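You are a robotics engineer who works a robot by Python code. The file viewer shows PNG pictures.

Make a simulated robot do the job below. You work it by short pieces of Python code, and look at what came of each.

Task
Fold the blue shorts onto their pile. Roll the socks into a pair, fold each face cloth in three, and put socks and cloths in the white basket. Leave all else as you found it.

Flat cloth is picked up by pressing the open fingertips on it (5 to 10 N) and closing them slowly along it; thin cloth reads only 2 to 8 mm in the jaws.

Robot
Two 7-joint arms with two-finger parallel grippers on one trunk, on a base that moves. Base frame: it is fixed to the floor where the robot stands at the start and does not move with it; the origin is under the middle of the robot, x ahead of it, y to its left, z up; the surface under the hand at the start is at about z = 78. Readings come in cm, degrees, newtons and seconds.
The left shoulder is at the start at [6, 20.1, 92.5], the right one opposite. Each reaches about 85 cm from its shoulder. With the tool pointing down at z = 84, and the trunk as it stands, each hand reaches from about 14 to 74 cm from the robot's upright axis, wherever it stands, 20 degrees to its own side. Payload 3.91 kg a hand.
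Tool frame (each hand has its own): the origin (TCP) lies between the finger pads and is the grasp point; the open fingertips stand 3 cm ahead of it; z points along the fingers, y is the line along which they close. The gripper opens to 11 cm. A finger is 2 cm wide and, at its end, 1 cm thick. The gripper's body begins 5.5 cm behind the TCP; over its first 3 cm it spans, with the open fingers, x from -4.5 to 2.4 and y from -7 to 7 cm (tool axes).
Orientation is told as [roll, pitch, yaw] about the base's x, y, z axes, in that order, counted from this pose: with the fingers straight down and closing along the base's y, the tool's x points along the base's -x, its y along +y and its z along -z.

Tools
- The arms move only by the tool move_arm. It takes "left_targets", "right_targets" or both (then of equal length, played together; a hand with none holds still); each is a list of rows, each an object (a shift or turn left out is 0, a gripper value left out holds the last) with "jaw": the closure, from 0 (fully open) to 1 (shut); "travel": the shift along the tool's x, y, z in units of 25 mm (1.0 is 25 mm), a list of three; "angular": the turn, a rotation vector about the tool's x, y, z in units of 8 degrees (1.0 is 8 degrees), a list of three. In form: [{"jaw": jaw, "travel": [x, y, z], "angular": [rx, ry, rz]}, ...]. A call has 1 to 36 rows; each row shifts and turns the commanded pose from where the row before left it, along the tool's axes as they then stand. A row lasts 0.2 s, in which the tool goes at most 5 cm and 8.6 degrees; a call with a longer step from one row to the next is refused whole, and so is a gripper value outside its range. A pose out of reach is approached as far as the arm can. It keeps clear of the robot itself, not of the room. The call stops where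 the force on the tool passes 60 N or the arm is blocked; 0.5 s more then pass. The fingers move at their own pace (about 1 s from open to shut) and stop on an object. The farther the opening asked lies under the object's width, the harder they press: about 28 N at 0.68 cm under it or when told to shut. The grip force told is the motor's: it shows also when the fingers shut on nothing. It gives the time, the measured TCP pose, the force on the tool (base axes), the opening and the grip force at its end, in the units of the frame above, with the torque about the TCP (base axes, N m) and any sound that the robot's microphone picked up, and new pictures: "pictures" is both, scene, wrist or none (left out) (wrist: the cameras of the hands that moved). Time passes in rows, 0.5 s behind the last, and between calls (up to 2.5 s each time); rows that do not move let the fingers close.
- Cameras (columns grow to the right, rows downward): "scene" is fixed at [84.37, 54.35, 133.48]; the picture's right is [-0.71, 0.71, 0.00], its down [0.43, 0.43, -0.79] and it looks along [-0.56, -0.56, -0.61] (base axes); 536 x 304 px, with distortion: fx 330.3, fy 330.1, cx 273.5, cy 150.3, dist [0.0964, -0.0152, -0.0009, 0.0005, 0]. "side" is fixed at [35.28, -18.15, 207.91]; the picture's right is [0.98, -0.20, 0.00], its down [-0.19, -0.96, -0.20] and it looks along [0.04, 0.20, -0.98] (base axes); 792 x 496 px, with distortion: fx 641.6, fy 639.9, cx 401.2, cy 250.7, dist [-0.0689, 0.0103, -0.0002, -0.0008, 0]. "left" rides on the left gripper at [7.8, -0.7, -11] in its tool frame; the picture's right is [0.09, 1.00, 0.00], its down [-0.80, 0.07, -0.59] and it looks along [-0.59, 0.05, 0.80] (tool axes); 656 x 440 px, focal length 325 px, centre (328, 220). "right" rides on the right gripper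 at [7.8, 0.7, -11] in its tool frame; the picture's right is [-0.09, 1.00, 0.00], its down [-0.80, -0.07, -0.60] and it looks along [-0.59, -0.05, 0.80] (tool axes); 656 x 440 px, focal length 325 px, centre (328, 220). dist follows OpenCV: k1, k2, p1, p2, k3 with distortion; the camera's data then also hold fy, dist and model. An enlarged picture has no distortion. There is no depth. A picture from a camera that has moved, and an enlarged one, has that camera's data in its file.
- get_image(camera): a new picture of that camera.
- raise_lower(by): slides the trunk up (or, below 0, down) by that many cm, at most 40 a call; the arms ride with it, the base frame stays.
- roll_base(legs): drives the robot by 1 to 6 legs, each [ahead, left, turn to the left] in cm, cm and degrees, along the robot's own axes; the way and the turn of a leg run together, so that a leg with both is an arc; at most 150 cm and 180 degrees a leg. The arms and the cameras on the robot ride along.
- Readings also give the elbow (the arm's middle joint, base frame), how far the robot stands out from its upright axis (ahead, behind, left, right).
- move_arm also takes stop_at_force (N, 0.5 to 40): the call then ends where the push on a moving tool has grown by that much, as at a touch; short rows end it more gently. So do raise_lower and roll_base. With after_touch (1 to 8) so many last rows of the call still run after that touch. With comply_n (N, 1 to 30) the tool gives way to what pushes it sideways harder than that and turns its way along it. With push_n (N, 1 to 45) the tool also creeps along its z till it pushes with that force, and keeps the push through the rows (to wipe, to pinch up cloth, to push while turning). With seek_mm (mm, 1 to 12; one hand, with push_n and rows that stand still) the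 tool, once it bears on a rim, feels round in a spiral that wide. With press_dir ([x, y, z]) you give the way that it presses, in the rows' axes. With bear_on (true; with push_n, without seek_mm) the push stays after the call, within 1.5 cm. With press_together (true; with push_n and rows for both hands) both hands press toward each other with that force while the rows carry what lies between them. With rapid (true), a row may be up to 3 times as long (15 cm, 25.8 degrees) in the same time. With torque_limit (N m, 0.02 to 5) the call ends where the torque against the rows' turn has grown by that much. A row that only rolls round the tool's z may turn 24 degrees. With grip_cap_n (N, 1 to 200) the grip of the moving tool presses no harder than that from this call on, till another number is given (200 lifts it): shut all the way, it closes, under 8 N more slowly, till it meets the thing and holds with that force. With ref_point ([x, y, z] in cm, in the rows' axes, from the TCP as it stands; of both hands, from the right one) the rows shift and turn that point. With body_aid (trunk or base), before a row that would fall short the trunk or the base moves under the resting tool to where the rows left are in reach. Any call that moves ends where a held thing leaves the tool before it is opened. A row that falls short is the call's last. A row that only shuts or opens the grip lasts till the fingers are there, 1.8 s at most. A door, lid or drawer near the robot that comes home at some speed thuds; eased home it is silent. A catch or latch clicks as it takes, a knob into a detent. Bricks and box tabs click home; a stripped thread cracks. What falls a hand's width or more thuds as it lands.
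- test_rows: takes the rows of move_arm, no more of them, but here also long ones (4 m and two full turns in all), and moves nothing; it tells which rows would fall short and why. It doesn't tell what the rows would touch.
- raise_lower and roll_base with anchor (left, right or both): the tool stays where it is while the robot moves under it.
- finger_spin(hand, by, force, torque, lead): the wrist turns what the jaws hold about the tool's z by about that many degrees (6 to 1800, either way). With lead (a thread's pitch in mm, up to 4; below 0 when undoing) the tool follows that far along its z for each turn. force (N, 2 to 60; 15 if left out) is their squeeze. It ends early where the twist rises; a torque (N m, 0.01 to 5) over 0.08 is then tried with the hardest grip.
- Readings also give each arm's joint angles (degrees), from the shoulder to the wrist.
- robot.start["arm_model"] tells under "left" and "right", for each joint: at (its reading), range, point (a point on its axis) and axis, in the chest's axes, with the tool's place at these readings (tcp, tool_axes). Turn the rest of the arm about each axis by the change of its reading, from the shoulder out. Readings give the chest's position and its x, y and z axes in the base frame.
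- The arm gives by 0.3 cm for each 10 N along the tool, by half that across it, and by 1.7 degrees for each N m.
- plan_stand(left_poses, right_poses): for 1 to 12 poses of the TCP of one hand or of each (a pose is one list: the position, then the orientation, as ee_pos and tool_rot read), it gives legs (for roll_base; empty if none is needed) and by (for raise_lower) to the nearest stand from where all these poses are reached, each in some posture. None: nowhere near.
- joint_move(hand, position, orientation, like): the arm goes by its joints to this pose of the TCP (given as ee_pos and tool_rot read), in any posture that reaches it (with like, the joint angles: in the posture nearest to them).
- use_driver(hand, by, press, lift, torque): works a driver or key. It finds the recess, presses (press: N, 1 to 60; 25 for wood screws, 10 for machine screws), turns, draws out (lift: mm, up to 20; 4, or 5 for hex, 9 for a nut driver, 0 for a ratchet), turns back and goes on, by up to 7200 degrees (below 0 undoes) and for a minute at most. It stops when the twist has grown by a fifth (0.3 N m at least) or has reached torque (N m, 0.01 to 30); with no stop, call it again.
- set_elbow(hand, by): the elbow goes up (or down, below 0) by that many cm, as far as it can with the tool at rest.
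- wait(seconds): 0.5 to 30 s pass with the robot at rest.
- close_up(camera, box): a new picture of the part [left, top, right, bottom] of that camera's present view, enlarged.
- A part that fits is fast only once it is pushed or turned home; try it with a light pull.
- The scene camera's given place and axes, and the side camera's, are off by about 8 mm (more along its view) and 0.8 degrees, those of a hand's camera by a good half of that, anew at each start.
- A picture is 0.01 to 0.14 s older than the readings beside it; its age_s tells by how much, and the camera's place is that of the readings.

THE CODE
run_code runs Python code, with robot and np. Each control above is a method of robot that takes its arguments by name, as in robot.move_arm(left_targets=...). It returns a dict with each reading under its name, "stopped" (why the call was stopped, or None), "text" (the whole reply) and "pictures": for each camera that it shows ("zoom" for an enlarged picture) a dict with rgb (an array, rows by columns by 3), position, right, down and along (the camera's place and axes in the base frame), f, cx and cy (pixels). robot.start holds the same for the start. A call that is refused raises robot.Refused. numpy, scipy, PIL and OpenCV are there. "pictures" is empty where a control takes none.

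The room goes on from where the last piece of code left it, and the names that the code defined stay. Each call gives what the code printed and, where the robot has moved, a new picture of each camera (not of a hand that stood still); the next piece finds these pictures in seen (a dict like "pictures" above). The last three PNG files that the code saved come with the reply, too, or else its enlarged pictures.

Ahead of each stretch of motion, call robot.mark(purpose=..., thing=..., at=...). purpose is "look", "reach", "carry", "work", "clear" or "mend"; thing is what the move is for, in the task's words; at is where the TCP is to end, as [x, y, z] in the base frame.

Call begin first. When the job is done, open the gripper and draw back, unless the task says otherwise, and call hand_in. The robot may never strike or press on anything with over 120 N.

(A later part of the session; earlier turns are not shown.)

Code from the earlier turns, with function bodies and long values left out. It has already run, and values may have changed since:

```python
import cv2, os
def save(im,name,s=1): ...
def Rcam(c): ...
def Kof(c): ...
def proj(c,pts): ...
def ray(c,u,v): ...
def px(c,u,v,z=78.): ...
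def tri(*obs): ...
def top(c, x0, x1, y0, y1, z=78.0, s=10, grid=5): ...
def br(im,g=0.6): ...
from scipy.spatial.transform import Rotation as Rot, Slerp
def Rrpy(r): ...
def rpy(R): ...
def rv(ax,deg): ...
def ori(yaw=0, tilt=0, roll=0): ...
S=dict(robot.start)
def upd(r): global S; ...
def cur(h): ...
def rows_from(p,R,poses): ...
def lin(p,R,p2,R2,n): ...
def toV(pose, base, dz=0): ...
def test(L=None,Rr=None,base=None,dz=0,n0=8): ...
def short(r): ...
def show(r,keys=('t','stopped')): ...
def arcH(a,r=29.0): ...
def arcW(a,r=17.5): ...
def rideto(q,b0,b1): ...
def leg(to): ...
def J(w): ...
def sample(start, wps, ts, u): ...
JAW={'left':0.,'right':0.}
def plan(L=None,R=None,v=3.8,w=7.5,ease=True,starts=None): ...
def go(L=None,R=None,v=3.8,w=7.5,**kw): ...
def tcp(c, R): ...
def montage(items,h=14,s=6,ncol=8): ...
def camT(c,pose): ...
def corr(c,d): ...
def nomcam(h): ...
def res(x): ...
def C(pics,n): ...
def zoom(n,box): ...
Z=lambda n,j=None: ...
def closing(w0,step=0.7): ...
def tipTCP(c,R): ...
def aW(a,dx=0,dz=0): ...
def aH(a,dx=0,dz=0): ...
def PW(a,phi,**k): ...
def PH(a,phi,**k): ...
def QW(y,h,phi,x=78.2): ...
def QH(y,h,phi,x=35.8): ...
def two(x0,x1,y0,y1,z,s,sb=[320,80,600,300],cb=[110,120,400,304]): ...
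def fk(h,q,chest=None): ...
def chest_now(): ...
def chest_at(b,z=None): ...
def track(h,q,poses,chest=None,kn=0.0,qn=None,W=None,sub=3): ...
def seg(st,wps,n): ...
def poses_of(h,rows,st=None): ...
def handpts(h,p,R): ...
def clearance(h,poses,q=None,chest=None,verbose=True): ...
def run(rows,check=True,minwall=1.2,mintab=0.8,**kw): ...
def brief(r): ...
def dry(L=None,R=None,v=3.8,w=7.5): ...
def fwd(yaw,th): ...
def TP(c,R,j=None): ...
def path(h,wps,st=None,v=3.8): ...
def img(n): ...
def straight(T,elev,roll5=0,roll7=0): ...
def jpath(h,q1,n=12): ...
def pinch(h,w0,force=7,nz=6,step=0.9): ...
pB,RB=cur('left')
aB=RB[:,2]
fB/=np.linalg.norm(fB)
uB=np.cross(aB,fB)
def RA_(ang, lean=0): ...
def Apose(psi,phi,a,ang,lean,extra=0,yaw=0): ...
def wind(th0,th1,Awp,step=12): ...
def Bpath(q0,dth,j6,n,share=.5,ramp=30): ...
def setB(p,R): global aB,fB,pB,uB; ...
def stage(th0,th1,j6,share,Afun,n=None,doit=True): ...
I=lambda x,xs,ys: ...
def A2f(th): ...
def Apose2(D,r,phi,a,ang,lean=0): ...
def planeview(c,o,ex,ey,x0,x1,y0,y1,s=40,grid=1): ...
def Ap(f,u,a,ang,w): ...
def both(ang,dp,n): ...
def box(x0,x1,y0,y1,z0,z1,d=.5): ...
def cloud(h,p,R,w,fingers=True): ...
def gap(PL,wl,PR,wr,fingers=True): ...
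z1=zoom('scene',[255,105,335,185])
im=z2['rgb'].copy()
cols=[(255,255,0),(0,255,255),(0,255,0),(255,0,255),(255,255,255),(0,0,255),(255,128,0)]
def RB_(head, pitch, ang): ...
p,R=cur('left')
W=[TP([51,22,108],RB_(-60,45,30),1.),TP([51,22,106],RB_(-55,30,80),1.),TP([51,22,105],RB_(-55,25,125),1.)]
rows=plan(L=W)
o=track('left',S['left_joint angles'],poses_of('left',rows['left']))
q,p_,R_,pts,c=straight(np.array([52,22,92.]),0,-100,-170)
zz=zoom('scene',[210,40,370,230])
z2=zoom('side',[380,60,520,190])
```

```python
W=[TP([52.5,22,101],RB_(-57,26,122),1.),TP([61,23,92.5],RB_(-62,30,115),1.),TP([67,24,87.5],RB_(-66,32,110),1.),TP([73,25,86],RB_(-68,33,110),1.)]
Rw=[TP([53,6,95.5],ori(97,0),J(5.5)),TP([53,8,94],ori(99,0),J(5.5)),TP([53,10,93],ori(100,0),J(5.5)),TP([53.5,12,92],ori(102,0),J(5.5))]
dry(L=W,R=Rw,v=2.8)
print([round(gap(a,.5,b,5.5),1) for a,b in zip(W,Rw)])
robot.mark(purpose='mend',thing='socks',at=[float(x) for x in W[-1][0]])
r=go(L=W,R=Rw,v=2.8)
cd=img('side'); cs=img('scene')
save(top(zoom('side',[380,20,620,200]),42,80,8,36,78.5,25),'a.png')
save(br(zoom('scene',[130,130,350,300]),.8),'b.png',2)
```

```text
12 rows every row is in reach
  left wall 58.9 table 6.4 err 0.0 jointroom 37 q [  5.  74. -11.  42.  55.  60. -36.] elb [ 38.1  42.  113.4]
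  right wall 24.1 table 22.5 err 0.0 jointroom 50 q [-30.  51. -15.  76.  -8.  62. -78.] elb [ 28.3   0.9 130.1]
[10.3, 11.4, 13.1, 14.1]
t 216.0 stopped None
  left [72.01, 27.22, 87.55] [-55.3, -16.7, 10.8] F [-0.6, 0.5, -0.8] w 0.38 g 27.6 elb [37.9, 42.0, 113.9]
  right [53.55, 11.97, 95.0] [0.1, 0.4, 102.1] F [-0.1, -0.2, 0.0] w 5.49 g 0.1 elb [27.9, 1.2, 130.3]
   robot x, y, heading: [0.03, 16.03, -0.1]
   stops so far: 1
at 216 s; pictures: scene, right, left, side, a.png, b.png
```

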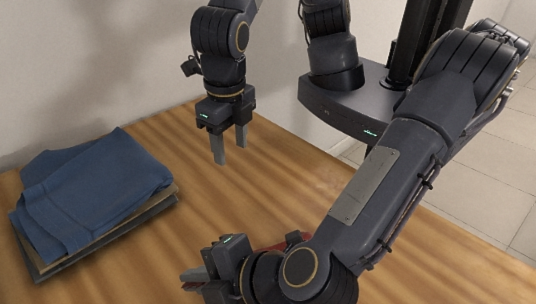

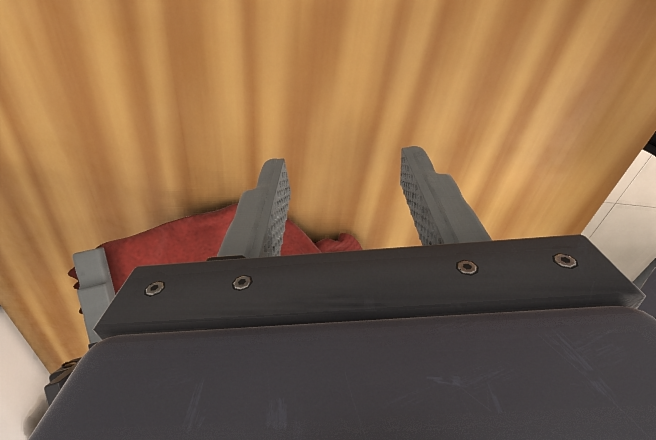

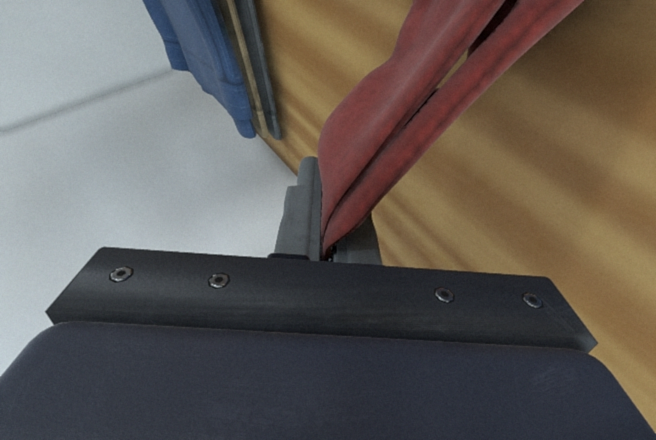

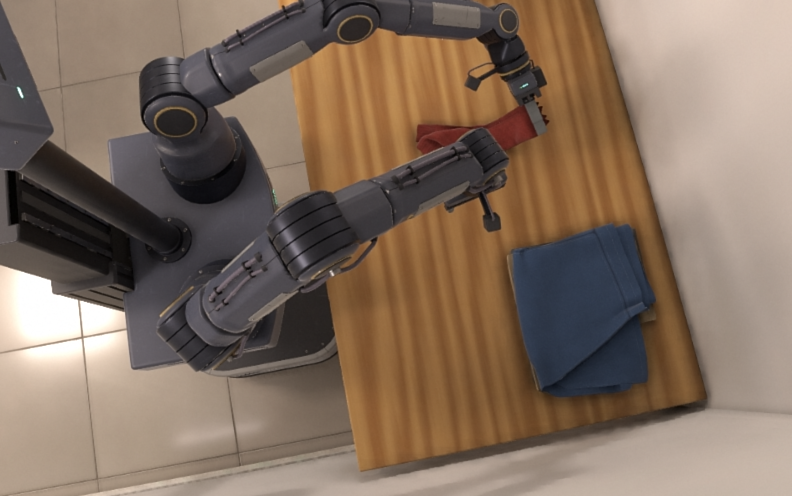

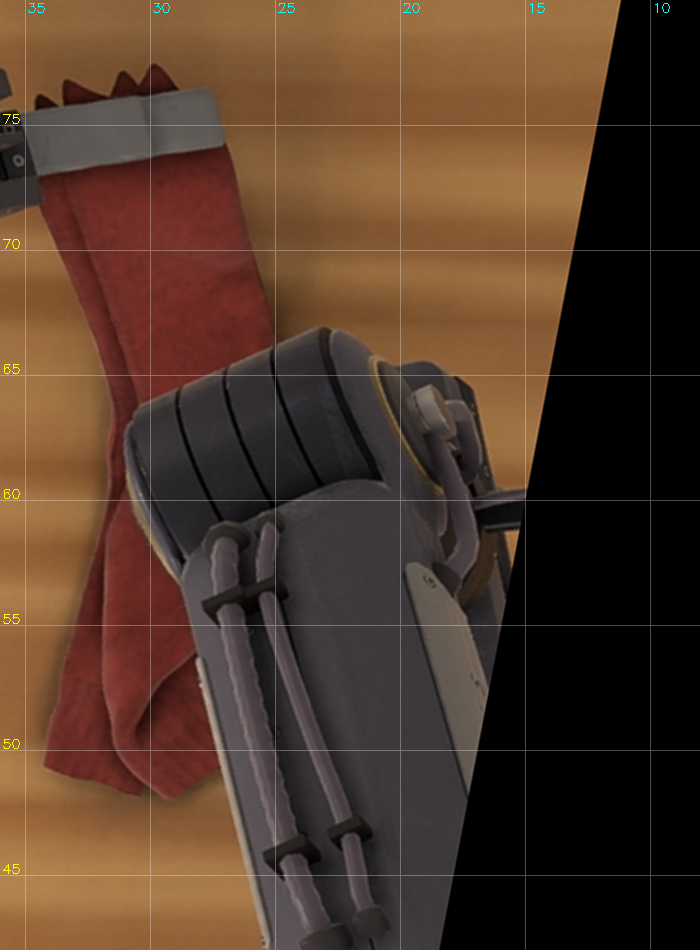

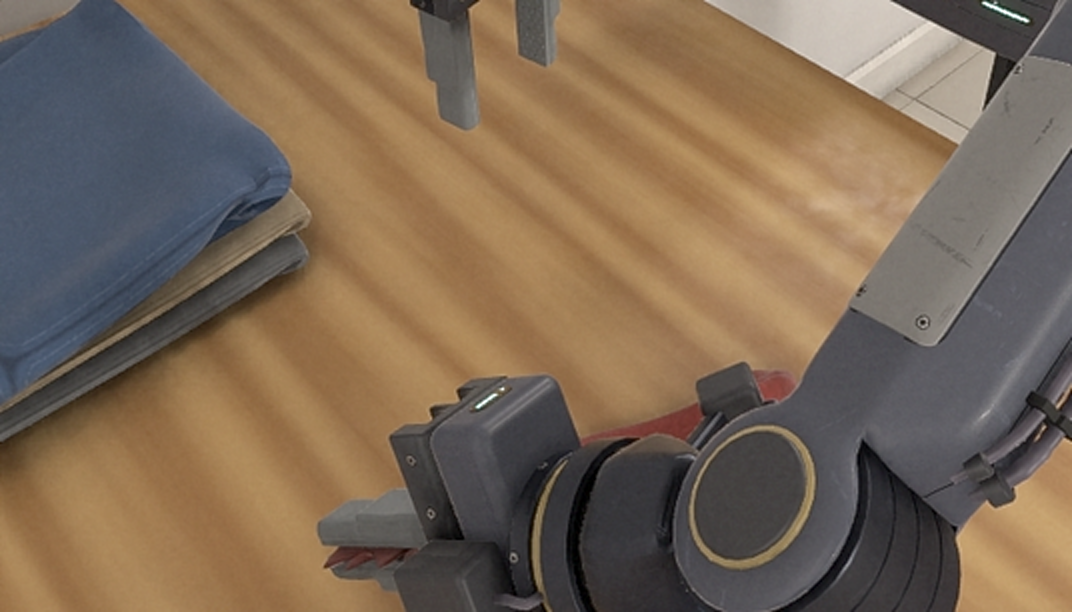

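```python
PL=cur('left')
for tilt in (0,12,20):
    for yaw in (85,100):
        w=TP([51.5,30,78.3],ori(yaw,tilt),J(5.5)); print(tilt,yaw,round(gap(PL,.5,w,5.5),1))
print(PL[0]+PL[1]@np.array([7.8,-.7,-11]))
save(br(zoom('right',[60,150,420,330]),.8),'a.png',1.5)
save(br(zoom('left',[300,0,656,240]),.8),'b.png',1.5)
```

```text
0 85 0.7
0 100 1.0
12 85 1.8
12 100 1.1
20 85 3.3
20 100 1.9
[61.12134227 33.94385576 91.85777165]
at 216 s; pictures: a.png, b.png
```

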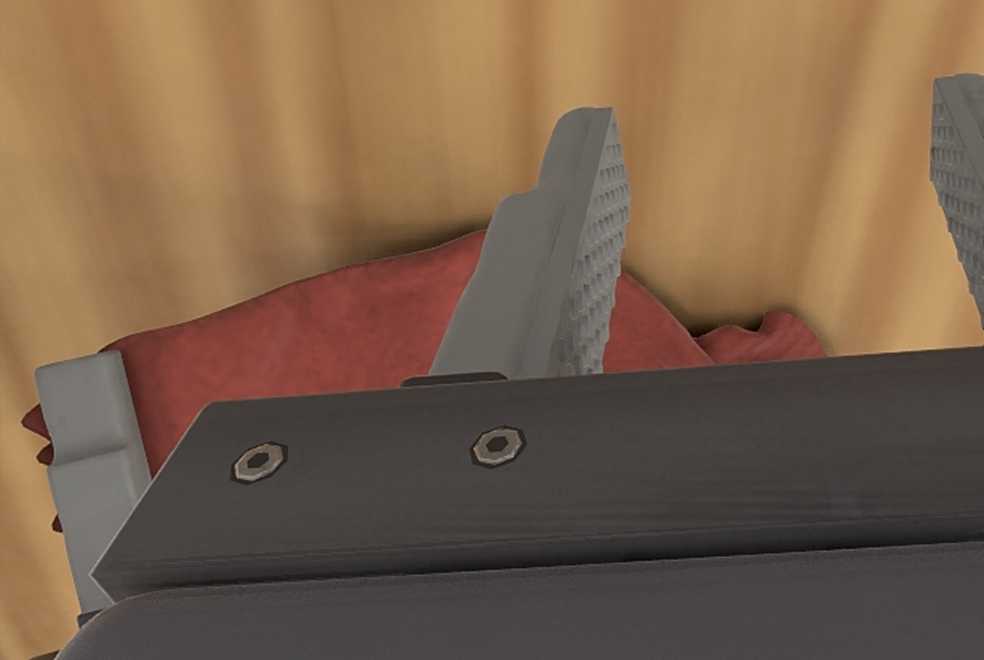

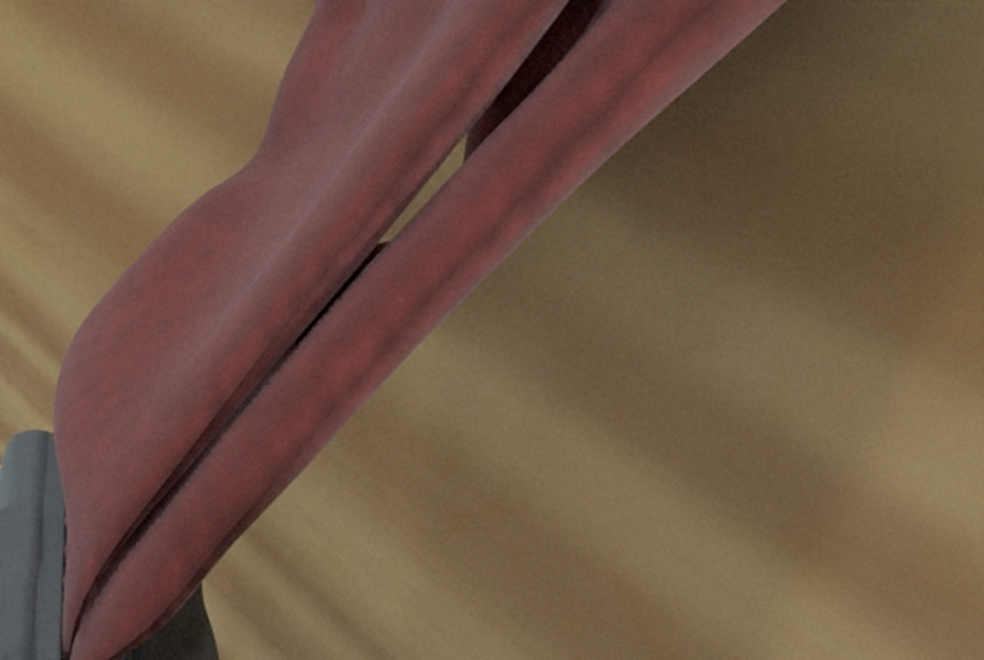

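```python
W=[TP([73,25,86],RB_(-84,33,112),1.)]
Rw=[TP([52.5,28,85.5],ori(88,18),J(6))]
dry(L=W,R=Rw,v=3.0)
print(round(gap(W[0],.5,Rw[0],6),1), round(gap(W[0],.5,TP([52.5,30,78.3],ori(88,12),J(5.5)),6),1))
robot.mark(purpose='mend',thing='socks',at=[float(x) for x in Rw[-1][0]])
r=go(L=W,R=Rw,v=3.0)
cr=img('right')
save(top(cr,44,68,18,40,78.8,30),'a.png')
save(br(zoom('right',[140,40,520,290]),.8),'b.png',1.5)
```

```text
7 rows every row is in reach
  left wall 62.4 table 5.2 err 11.3 jointroom 0 q [ 11. 101. -12.   2.  50.  94. -20.] elb [38.5 39.8 97.6]
  right wall 30.7 table 14.8 err 0.0 jointroom 54 q [-32.  63.  -8.  72.   7.  46. -65.] elb [ 31.3   5.7 125.4]
8.1 5.5
t 217.9 stopped None
  left [72.54, 27.51, 87.52] [-55.3, -17.8, -3.8] F [-1.3, 0.4, -0.7] w 0.38 g 28.3 elb [39.1, 40.6, 102.8]
  right [52.43, 27.09, 88.42] [0.2, -18.2, 88.0] F [0.3, -0.4, 0.4] w 5.81 g 0.1 elb [31.0, 5.6, 125.7]
   robot x, y, heading: [0.03, 16.03, -0.1]
   stops so far: 1
at 218 s; pictures: scene, right, left, side, a.png, b.png
```

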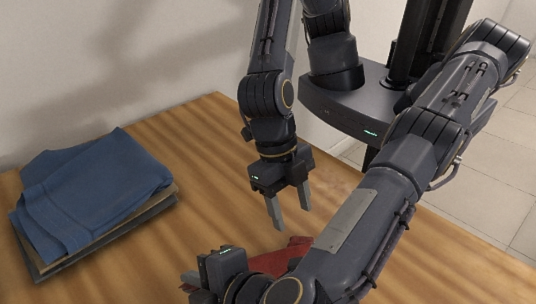

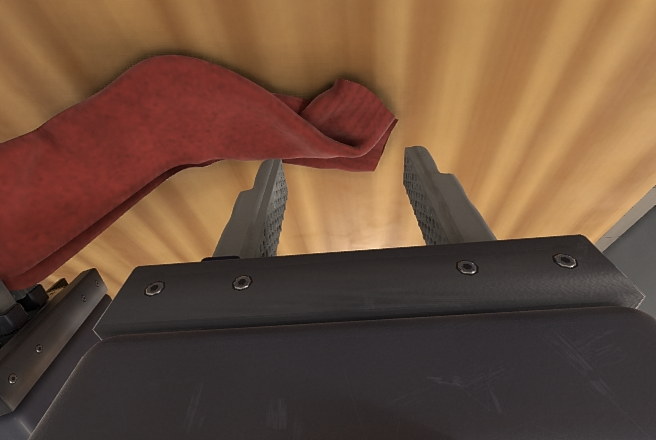

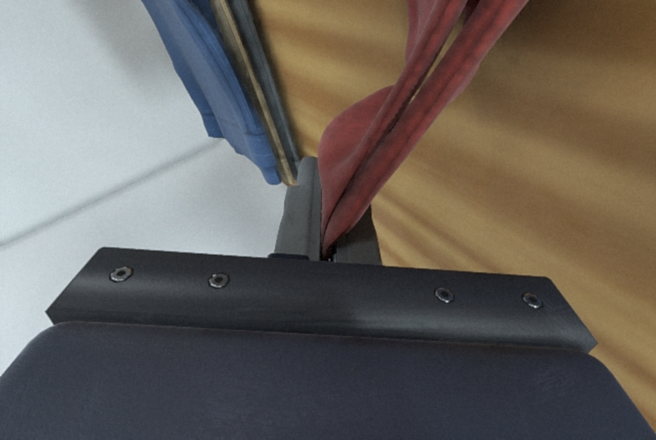

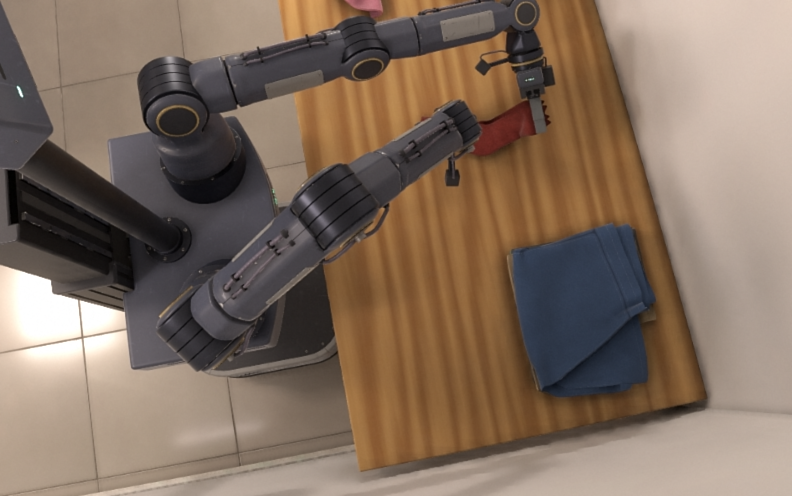

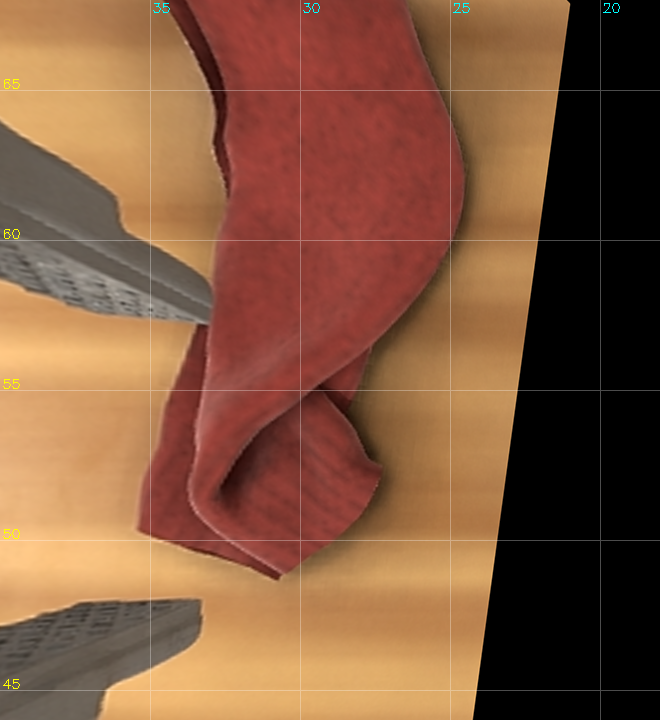

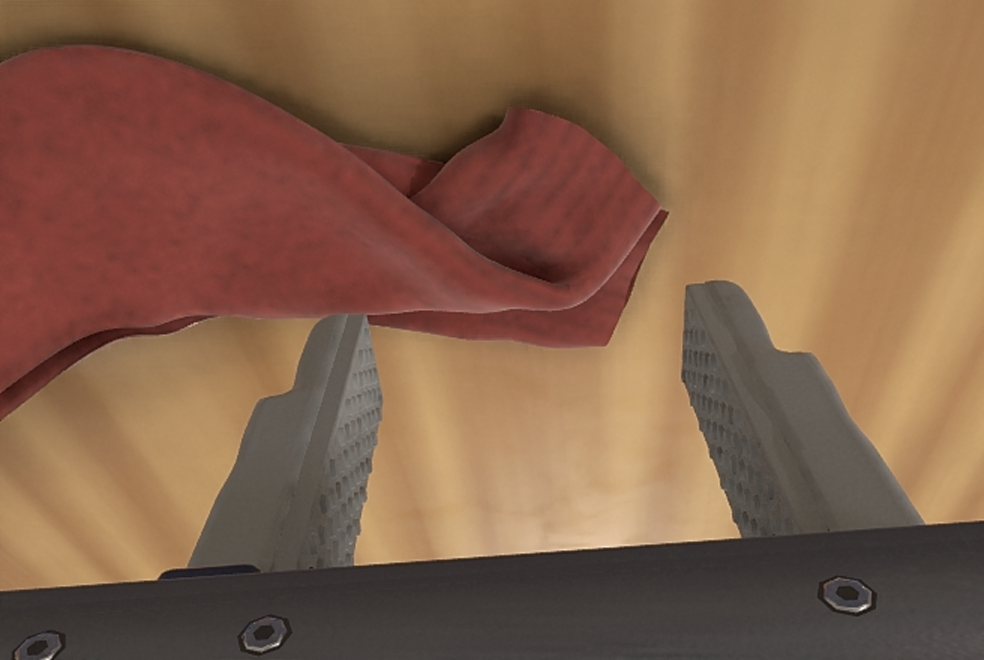

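```python
W=[TP([69,25,92],RB_(-72,31,116),1.),TP([61,25,100],RB_(-45,28,122),1.),TP([55,25,105.5],RB_(-15,26,128),1.)]
Rw=[TP([50.5,22,91],ori(90,12),J(6)),TP([50,11,93],ori(92,5),J(6)),TP([51,3,93],ori(95,0),J(6))]
dry(L=W,R=Rw,v=3.5)
rows=plan(W,Rw,3.5); print([round(gap(a,.5,b,6),1) for a,b in zip(poses_of('left',rows['left']),poses_of('right',rows['right']))])
```

```text
11 rows every row is in reach
  left wall 54.3 table 7.5 err 0.2 jointroom 0 q [ -62.   28.  -54.  123.  164.   21. -113.] elb [ 13.3  33.2 138.4]
  right wall 25.4 table 16.4 err 0.0 jointroom 57 q [-26.  41. -20.  88.  -8.  58. -80.] elb [ 25.4  -3.7 133.1]
[7.9, 7.4, 7.2, 7.6, 8.6, 9.2, 10.2, 11.4, 12.6, 13.5, 13.8]
at 218 s; pictures: scene, side
```

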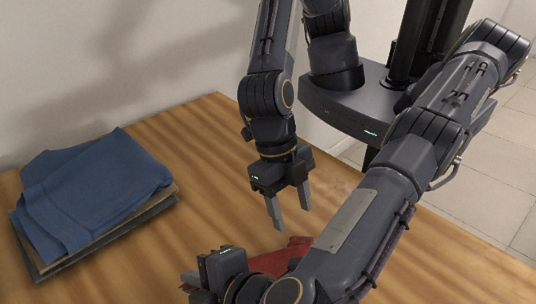

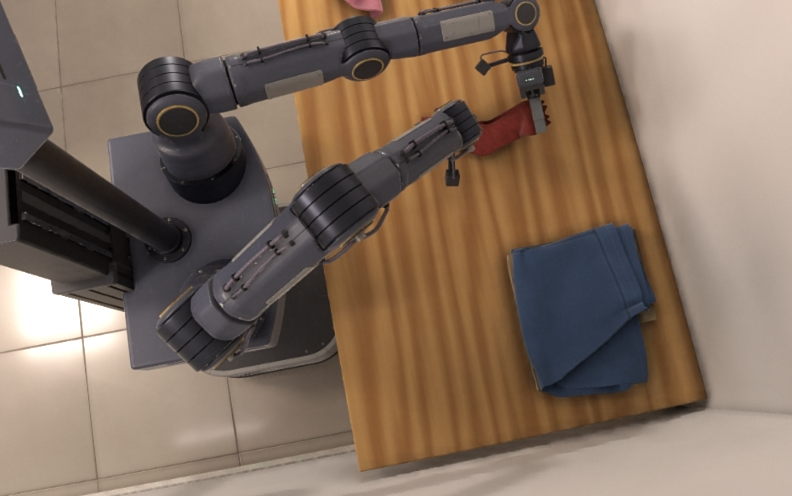

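```python
for hd,pt,pos in [(-45,30,[52,32,105.5]),(-35,35,[54,30,105.5]),(-30,35,[56,30,105.5]),(-40,30,[56,30,105.5])]:
    W=[TP([69,26,92],RB_(-75,32,116),1.),TP([62,28,100],RB_((hd-75)/2,32,122),1.),TP(pos,RB_(hd,pt,128),1.)]
    rows=plan(W,Rw,3.5); o=track('left',S['left_joint angles'],poses_of('left',rows['left']))
    print(hd,pt,[np.round(q[0][4:]).astype(int).tolist() for q in o[::2]+[o[-1]]],np.round(o[-1][1]))
print(S['left_joint angles'])
```

```text
-45 30 [[52, 79, -34], [54, 68, -45], [57, 57, -50], [61, 47, -55], [65, 40, -59], [68, 36, -63], [68, 36, -63]] [ 13.  47. 137.]
-35 35 [[52, 79, -34], [54, 67, -45], [59, 52, -51], [65, 38, -54], [65, 23, -49], [63, 19, -46]] [ 13.  46. 137.]
-30 35 [[52, 79, -34], [54, 68, -45], [60, 51, -51], [67, 36, -54], [68, 18, -48], [66, 14, -44]] [ 14.  45. 137.]
-40 30 [[52, 79, -34], [54, 68, -45], [58, 55, -50], [63, 44, -55], [72, 30, -60], [74, 27, -62]] [ 16.  47. 136.]
[8.7, 91.7, -13.6, 2.6, 51.2, 85.3, -27.1]
at 218 s; pictures: none, as the robot has not moved
```

```python
W=[TP([69,26,92],RB_(-75,32,116),1.),TP([61,28,100],RB_(-57,32,122),1.),TP([54,31,106],RB_(-40,30,130),1.)]
Rw=[TP([50.5,22,91],ori(90,12),J(6)),TP([49,13,92],ori(92,5),J(6)),TP([48,8,92],ori(95,0),J(6))]
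dry(L=W,R=Rw,v=3.3)
rows=plan(W,Rw,3.3); print([round(gap(a,.5,b,6),1) for a,b in zip(poses_of('left',rows['left']),poses_of('right',rows['right']))])
robot.mark(purpose='mend',thing='socks',at=[float(x) for x in W[-1][0]])
r=run(rows)
zz=zoom('scene',[220,80,400,300]); save(br(zz,.8),'a.png',2)
z2=zoom('side',[390,50,510,160]); save(z2,'b.png')
```

```text
11 rows every row is in reach
  left wall 63.5 table 7.4 err 0.0 jointroom 18 q [ -3.  14. -10. 114.  73.  28. -63.] elb [ 13.7  47.1 136.6]
  right wall 27.7 table 16.3 err 0.0 jointroom 57 q [-33.  41. -20.  93.  -7.  54. -73.] elb [ 24.4  -1.4 133.6]
[8.0, 7.8, 8.1, 8.9, 10.1, 11.1, 12.1, 13.5, 14.8, 16.1, 16.7]
t 220.5 stopped None
  left [51.78, 32.65, 107.49] [-52.9, -33.9, 27.0] F [0.9, 0.2, -1.5] w 0.38 g 27.8 elb [13.2, 47.4, 136.5]
  right [48.0, 7.89, 95.02] [0.0, -0.1, 94.7] F [-0.1, -0.2, -0.3] w 5.81 g 0.1 elb [24.2, -1.7, 133.7]
   robot x, y, heading: [0.03, 16.03, -0.1]
   stops so far: 1
at 222 s; pictures: scene, right, left, side, a.png, b.png
```

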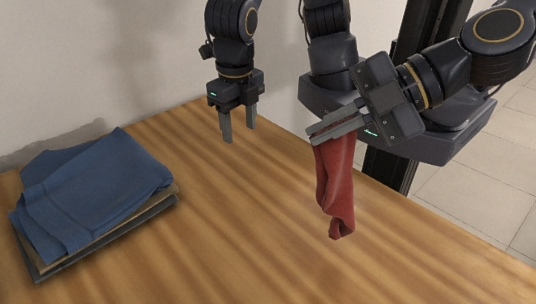

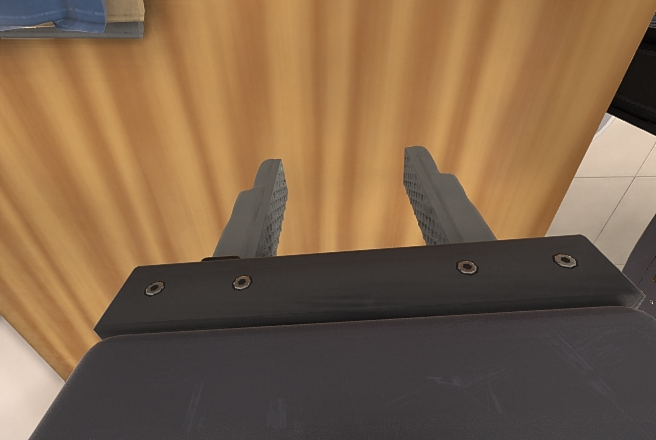

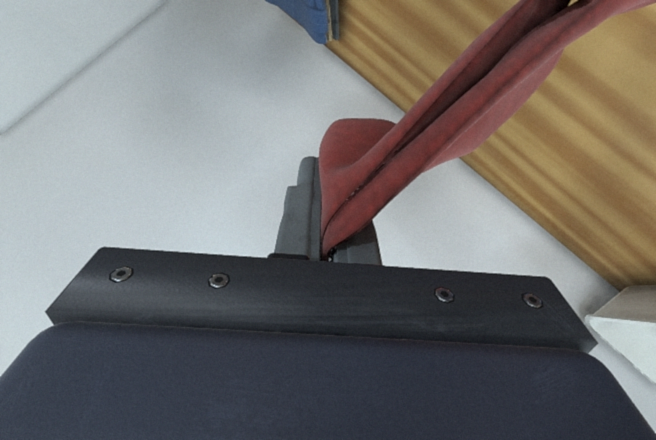

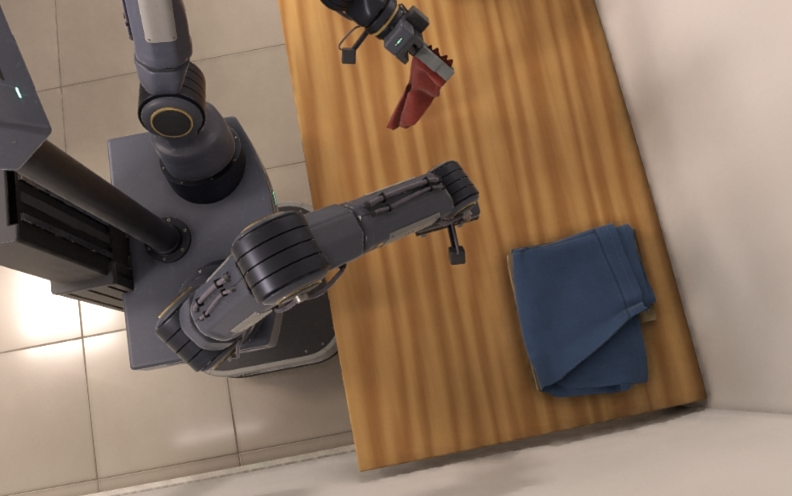

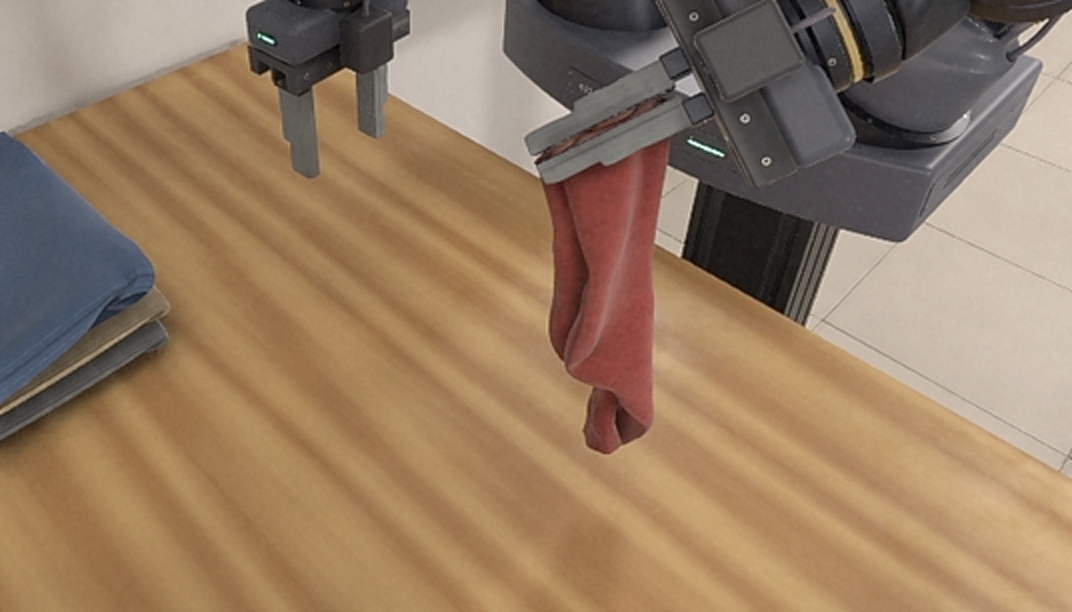

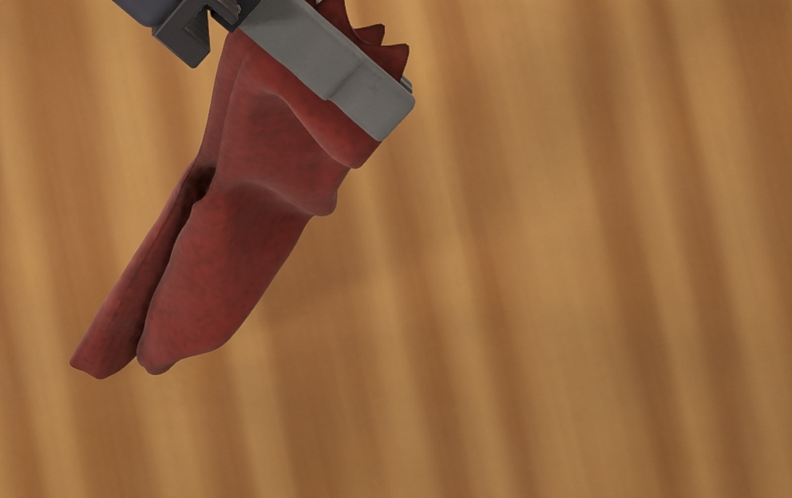

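```python
zz=zoom('scene',[300,165,380,250]); save(br(zz,.7),'a.png',2)
z2=zoom('side',[375,60,465,140]); 
im=br(z2,.7); im=(im['rgb'] if isinstance(im,dict) else im).copy(); save(im,'b.png',1.3)
print(zz['rgb'].shape,z2['rgb'].shape)
```

```text
(306, 536, 3) (498, 792, 3)
at 224 s; pictures: a.png, b.png
```

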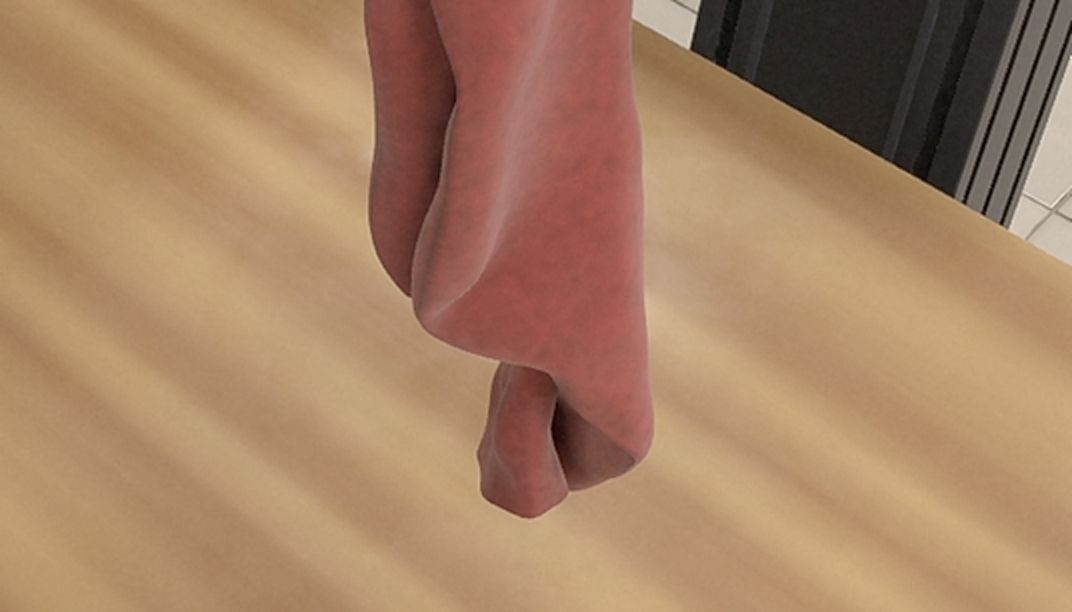

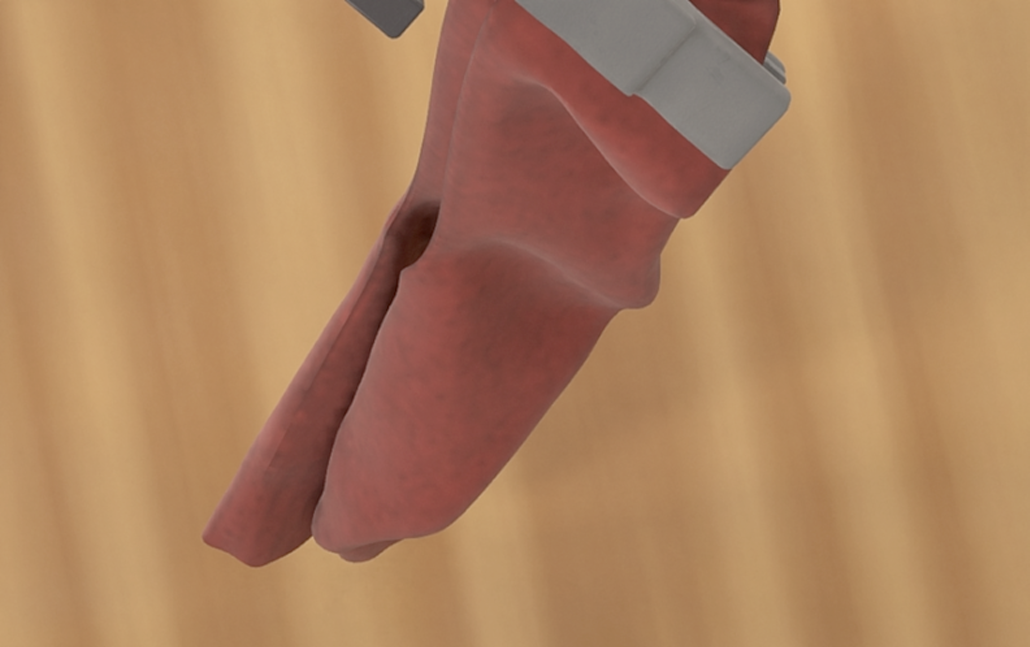

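```python
print(robot.start['arm_model']['right']['range'], S['left_joint angles'],S['right_joint angles'])
def frameB(hd):
    a=np.array([np.cos(np.radians(hd)),np.sin(np.radians(hd)),0]); u=np.array([0,0,1.]); return a,np.cross(u,a),u
def tn(al,hd):
    a,f,u=frameB(hd); c,s=np.cos(np.radians(al)),np.sin(np.radians(al))
    return -c*u+s*f, -c*f-s*u      # free direction, outward normal at the tangent point
def RF(al,hd):
    a,f,u=frameB(hd); t,n=tn(al,hd); z=-a; x=-t
    return np.array([x,np.cross(z,x),z]).T
def AF(T,hd,al,D,r,ax,w=None):
    a,f,u=frameB(hd); t,n=tn(al,hd)
    return TP(np.array(T)+ax*a+r*n+D*t,RF(al,hd),None if w is None else (1. if w==0 else J(w)))
def chain(h,wps,q0=None,st=None,v=3.5,w=7):
    st=st or (*cur(h),JAW[h]); rows=plan(**{'L' if h=='left' else 'R':wps},v=v,w=w,starts={h:st})[h]
    p,R=st[0].copy(),st[1].copy(); out=[]
    for q in rows:
        p=p+R@np.array(q['travel'])*2.5; R=R@Rot.from_rotvec(np.radians(np.array(q['angular'])*8)).as_matrix(); out.append((p,R))
    return track(h,q0 if q0 is not None else S[h+'_joint angles'],out),out
for T,hd in [([50,24,112],-70),([46,22,112],-80),([48,28,112],-75),([44,20,112],-75)]:
    print('T',T,hd)
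    o,ps=chain('left',[TP(T,RB_(hd,0,180))]+[TP(T,RB_(hd,0,180-k)) for k in range(30,331,30)])
    print(' L',[np.round(o[i][0][4:]).astype(int).tolist() for i in np.linspace(9,len(o)-1,6).astype(int)],np.round(o[-1][1]),np.round(o[-1][0]))
    wp=[AF(T,hd,0,6,0,8),AF(T,hd,0,6,0,-6),AF(T,hd,0,22,0,-5),AF(T,hd,0,14,2,-4)]+[AF(T,hd,k,14-k/30,2.5,-4) for k in range(30,301,30)]
    o,ps=chain('right',wp)
    print(' R',[np.round(o[i][0][4:]).astype(int).tolist() for i in np.linspace(9,len(o)-1,10).astype(int)],np.round(o[-1][1]),np.round(o[-1][0]),min(q[1][1] for q in o))
```

```text
[[-129.0, 129.0], [-84.0, 118.0], [-147.0, 147.0], [2.0, 152.0], [-164.0, 164.0], [-115.0, 115.0], [-172.0, 172.0]] [-0.4, 12.7, -6.8, 114.1, 71.2, 27.6, -62.7] [-32.8, 40.7, -19.7, 92.6, -7.8, 54.6, -73.0]
T [50, 24, 112] -70
 L [[84, 67, -134], [83, 71, -80], [83, 71, -11], [84, 72, 58], [84, 72, 127], [85, 74, 172]] [ 20.  47. 134.] [  2.  25. -11. 108.  85.  74. 172.]
 R [[13, 115, -38], [36, 115, 34], [46, 94, 63], [50, 72, 49], [45, 76, 32], [39, 84, 2], [34, 81, -46], [30, 69, -103], [19, 58, -158], [-43, 65, -172]] [ 36. -16.  95.] [  27.  100.  108.   86.  -43.   65. -172.] -21.444894249266067
T [46, 22, 112] -80
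 L [[81, 69, -129], [77, 77, -78], [77, 78, -9], [78, 79, 60], [79, 80, 129], [81, 84, 172]] [ 20.  45. 135.] [ -7.  26. -21. 109.  81.  84. 172.]
 R [[15, 108, -41], [29, 115, 11], [59, 94, 42], [75, 72, 33], [71, 73, 16], [65, 75, -18], [62, 72, -64], [62, 66, -123], [51, 51, -172], [-35, 42, -172]] [ 33. -24.  99.] [  38.   88.   96.  104.  -35.   42. -172.] -25.976597763586486
T [48, 28, 112] -75
 L [[77, 76, -129], [75, 81, -78], [76, 82, -9], [77, 83, 60], [78, 84, 129], [81, 88, 172]] [ 21.  46. 134.] [ -2.  26. -25. 105.  81.  88. 172.]
 R [[15, 113, -40], [26, 115, 26], [53, 83, 55], [60, 64, 42], [55, 67, 26], [46, 73, -8], [41, 68, -54], [36, 56, -109], [25, 45, -163], [-40, 48, -172]] [ 36. -17.  98.] [  26.   95.   99.   93.  -40.   48. -172.] -20.16543900121893
T [44, 20, 112] -75
 L [[87, 66, -137], [84, 70, -86], [84, 71, -16], [84, 71, 53], [84, 71, 123], [85, 73, 172]] [ 18.  47. 135.] [ -1.  21.  -9. 118.  85.  73. 172.]
 R [[14, 109, -42], [27, 115, 18], [56, 93, 47], [65, 73, 31], [62, 75, 15], [57, 77, -19], [53, 73, -64], [52, 66, -121], [39, 53, -172], [-34, 50, -172]] [ 32. -24.  98.] [  40.   91.  100.  105.  -34.   50. -172.] -27.452811131271336
at 224 s; pictures: none, as the robot has not moved
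```

```python
T=np.array([48,28,113.]); hd=-75
W=[TP([52,30,109],RB_(-50,22,145),1.),TP([50,29,112],RB_(-63,10,165),1.),TP(T,RB_(hd,0,182),1.)]
Rw=[TP([48,13,97],ori(98,28),J(5.5)),TP([49,18,102.5],ori(102,60),J(5)),AF(T,hd,0,5.5,0,7,5)]
dry(L=W,R=Rw,v=3.5)
rows=plan(W,Rw,3.5); print([round(gap(a,.5,b,5),1) for a,b in zip(poses_of('left',rows['left']),poses_of('right',rows['right']))])
o=track('right',S['right_joint angles'],poses_of('right',rows['right']))
for q in o[::2]+[o[-1]]: print(np.round(q[0]),np.round(q[1]))
```

```text
33 rows every row is in reach
  left wall 65.2 table 24.5 err 0.0 jointroom 35 q [  16.   23.   -2.  105.   74.   80. -134.] elb [ 18.4  50.2 133.5]
  right wall 16.6 table 21.7 err 0.0 jointroom 19 q [-8. 52. -7. 79. 72. 90. 53.] elb [ 32.   -7.8 126.5]
[16.8, 16.4, 15.9, 15.5, 15.2, 15.0, 14.3, 13.1, 12.6, 12.4, 11.7, 11.1, 10.3, 9.7, 9.1, 8.5, 8.1, 7.7, 7.4, 7.2, 7.1, 7.1, 7.0, 6.9, 6.9, 6.9, 6.9, 7.0, 7.2, 7.4, 7.6, 7.8, 7.9]
[-31.  40. -18.  92.  -5.  55. -76.] [ 24.  -3. 134.]
[-22.  36. -10.  91.   6.  56. -86.] [ 24.  -6. 134.]
[-13.  36.  -2.  89.  18.  59. -96.] [ 25.  -9. 133.]
[  -5.   38.    5.   86.   29.   63. -104.] [ 27. -11. 131.]
[  -0.   42.    9.   83.   37.   68. -107.] [ 28. -12. 129.]
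[ -3.  44.   6.  79.  37.  74. -91.] [ 29. -11. 129.]
[ -5.  46.   4.  74.  38.  80. -76.] [ 30. -10. 128.]
[ -6.  49.   2.  71.  41.  85. -62.] [ 31.  -9. 127.]
[ -7.  51.   1.  68.  43.  89. -47.] [ 32.  -8. 127.]
[ -7.  53.  -1.  66.  47.  93. -33.] [ 32.  -8. 126.]
[ -7.  54.  -2.  65.  50.  95. -20.] [ 33.  -7. 125.]
[-7. 55. -2. 66. 54. 96. -6.] [ 33.  -7. 125.]
[-7. 55. -3. 67. 58. 96.  6.] [ 33.  -7. 125.]
[-7. 55. -4. 69. 62. 95. 19.] [ 33.  -7. 125.]
[-7. 54. -5. 73. 66. 94. 31.] [ 33.  -8. 125.]
[-7. 53. -6. 76. 69. 92. 44.] [ 32.  -8. 126.]
[-8. 52. -7. 79. 72. 90. 53.] [ 32.  -8. 126.]
[-8. 52. -7. 79. 72. 90. 53.] [ 32.  -8. 126.]
at 224 s; pictures: scene, side
```

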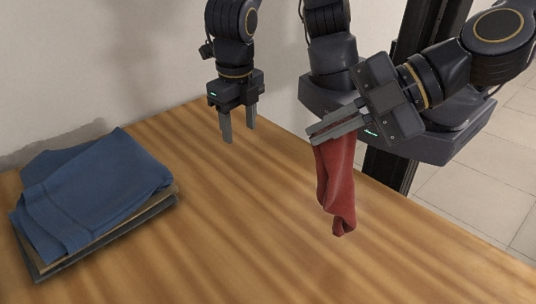

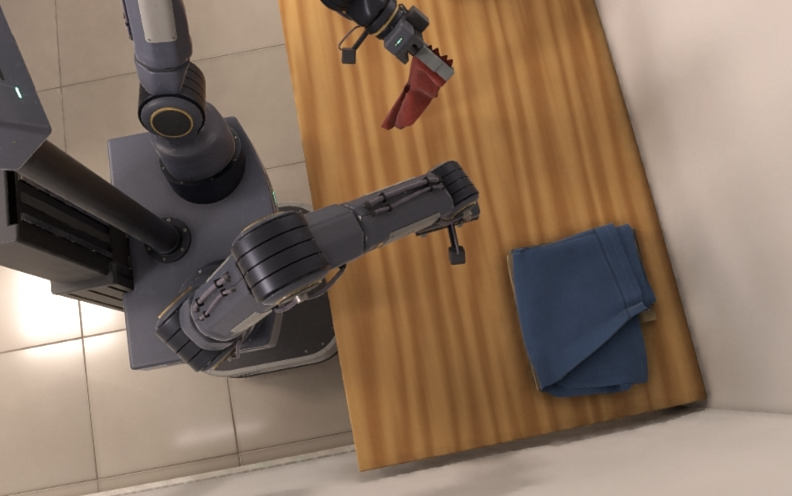

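```python
Rz=lambda d: rv([0,0,1],d)
Rw=[TP([48.5,12,97],ori(98,30)@Rz(60),J(5.5)),TP([49.3,17,102.5],ori(102,60)@Rz(120),J(5)),AF(T,hd,0,5.5,0,7,5)]
dry(L=W,R=Rw,v=3.5,w=8)
rows=plan(W,Rw,3.5,8); print(min([round(gap(a,.5,b,5),1) for a,b in zip(poses_of('left',rows['left']),poses_of('right',rows['right']))]))
o=track('right',S['right_joint angles'],poses_of('right',rows['right']))
print([np.round(q[0][4:]).astype(int).tolist() for q in o[::3]+[o[-1]]])
robot.mark(purpose='mend',thing='socks',at=[float(x) for x in Rw[-1][0]])
r=run(rows)
zz=zoom('scene',[210,10,400,230]); save(br(zz,.8),'a.png',2)
```

```text
26 rows every row is in reach
  left wall 65.1 table 24.5 err 0.0 jointroom 35 q [  16.   23.   -1.  105.   74.   80. -134.] elb [ 18.4  50.3 133.5]
  right wall 22.6 table 21.5 err 0.0 jointroom 22 q [-11.  52. -13.  79.  75.  93.  52.] elb [ 31.9  -6.2 126.8]
7.9
[[-6, 56, -71], [6, 61, -61], [18, 62, -50], [29, 66, -36], [39, 74, -21], [49, 77, -5], [57, 84, 13], [65, 91, 32], [74, 93, 49], [75, 93, 52]]
t 230.6 stopped None
  left [47.16, 30.82, 112.99] [91.9, -87.9, -166.9] F [-1.4, -0.4, -1.5] w 0.38 g 27.9 elb [18.2, 49.9, 133.7]
  right [50.48, 18.43, 107.49] [52.4, 90.0, -22.1] F [0.5, 0.3, 0.4] w 4.9 g 0.1 elb [31.7, -6.6, 126.9]
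   robot x, y, heading: [0.03, 16.03, -0.1]
   stops so far: 1
at 231 s; pictures: scene, right, left, side, a.png
```

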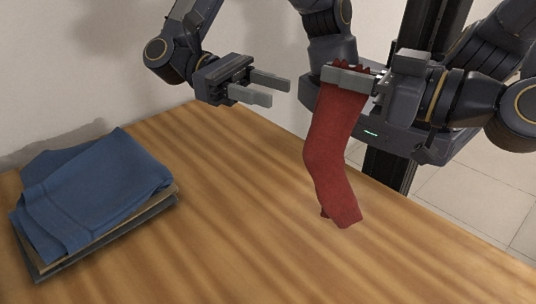

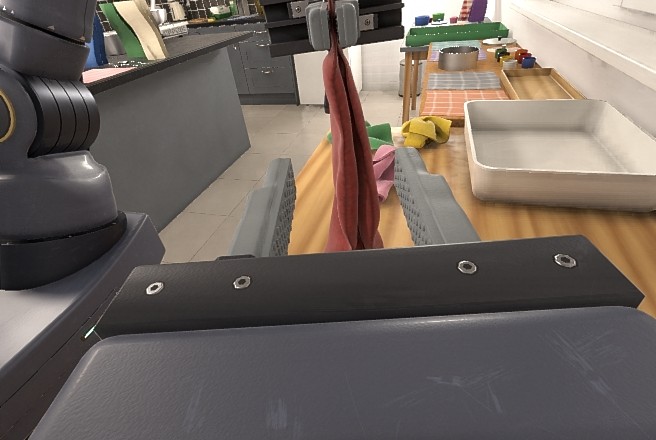

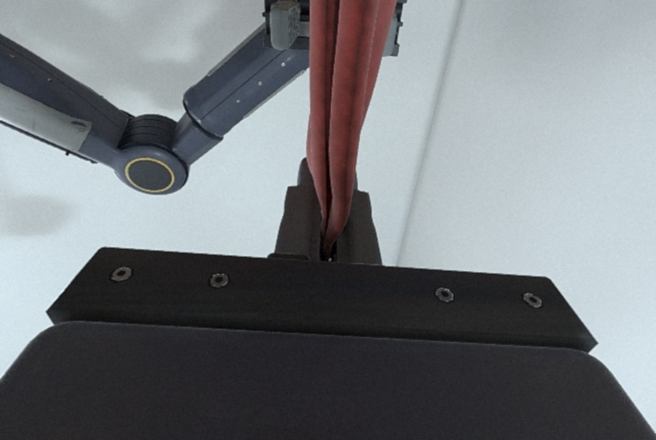

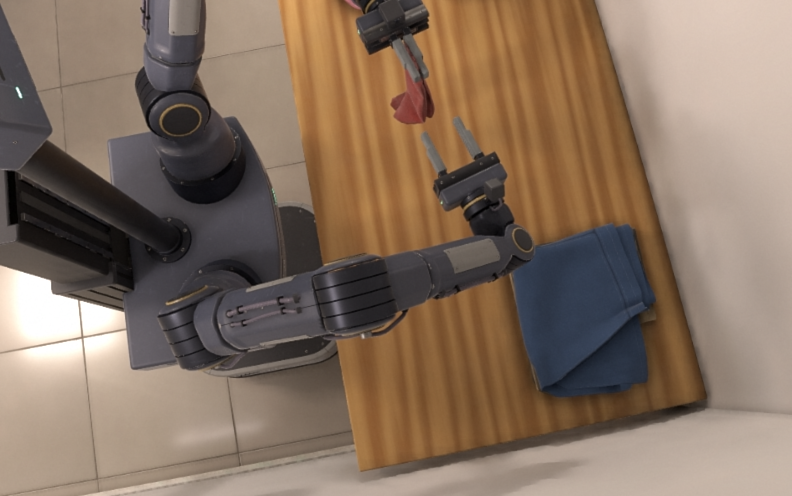

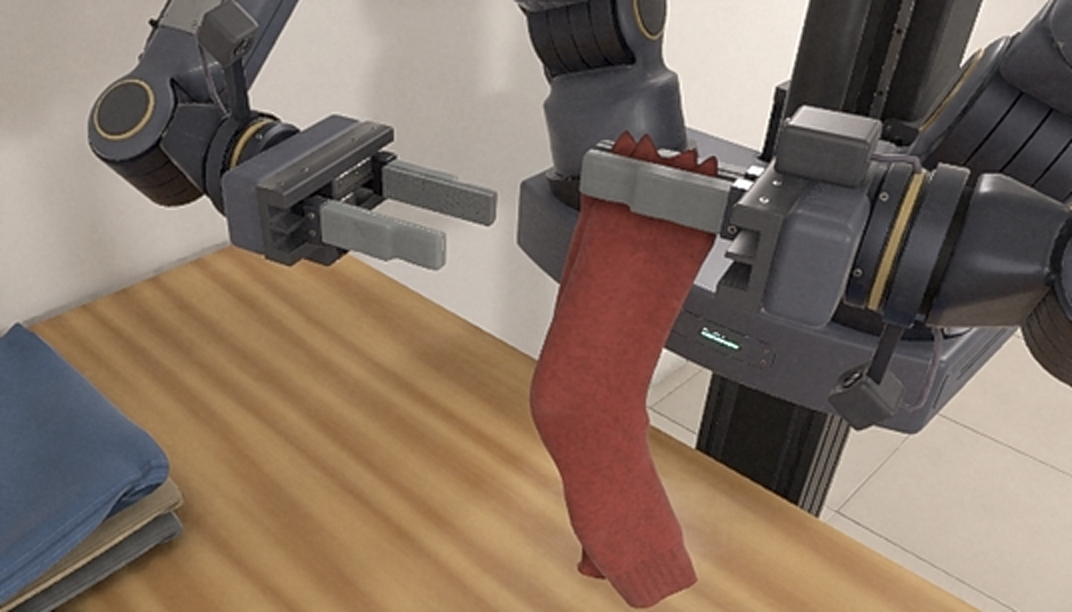

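```python
FAR1=zoom('right',[320,90,480,210]); FAR0=img('right')
a_,f_,u_=frameB(hd)
def pview(c,O,e1,e2,r1,r2,s=22):
    A=np.arange(r1[0],r1[1],np.sign(r1[1]-r1[0])/s); B=np.arange(r2[0],r2[1],np.sign(r2[1]-r2[0])/s)
    AA,BB=np.meshgrid(A,B); P3=np.array(O)+AA.reshape(-1,1)*e1+BB.reshape(-1,1)*e2
    uv=proj(c,P3).astype(np.float32); im=np.ascontiguousarray(cv2.remap(c['rgb'],uv[:,0].reshape(AA.shape),uv[:,1].reshape(AA.shape),cv2.INTER_CUBIC)); ov=im.copy()
    for k in range(int(min(r1)),int(max(r1))+1):
        if k%2==0: x=int(abs(k-r1[0])*s); cv2.line(ov,(x,0),(x,im.shape[0]),(255,255,255),1)
    for k in range(int(min(r2)),int(max(r2))+1):
        if k%2==0: y=int(abs(k-r2[0])*s); cv2.line(ov,(0,y),(im.shape[1],y),(255,255,255),1)
    im=cv2.addWeighted(ov,.25,im,.75,0)
    for k in range(int(min(r1)),int(max(r1))+1):
        if k%2==0: cv2.putText(im,str(k),(int(abs(k-r1[0])*s)+1,12),0,.42,(0,255,255),1)
    for k in range(int(min(r2)),int(max(r2))+1):
        if k%2==0: cv2.putText(im,str(k),(1,int(abs(k-r2[0])*s)-2),0,.42,(255,255,0),1)
    return im
save(pview(zz,T,a_,u_,(10,-12),(4,-30),25),'a.png')
save(FAR1,'b.png',1.5)
```

```text
at 231 s; pictures: a.png, b.png
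```

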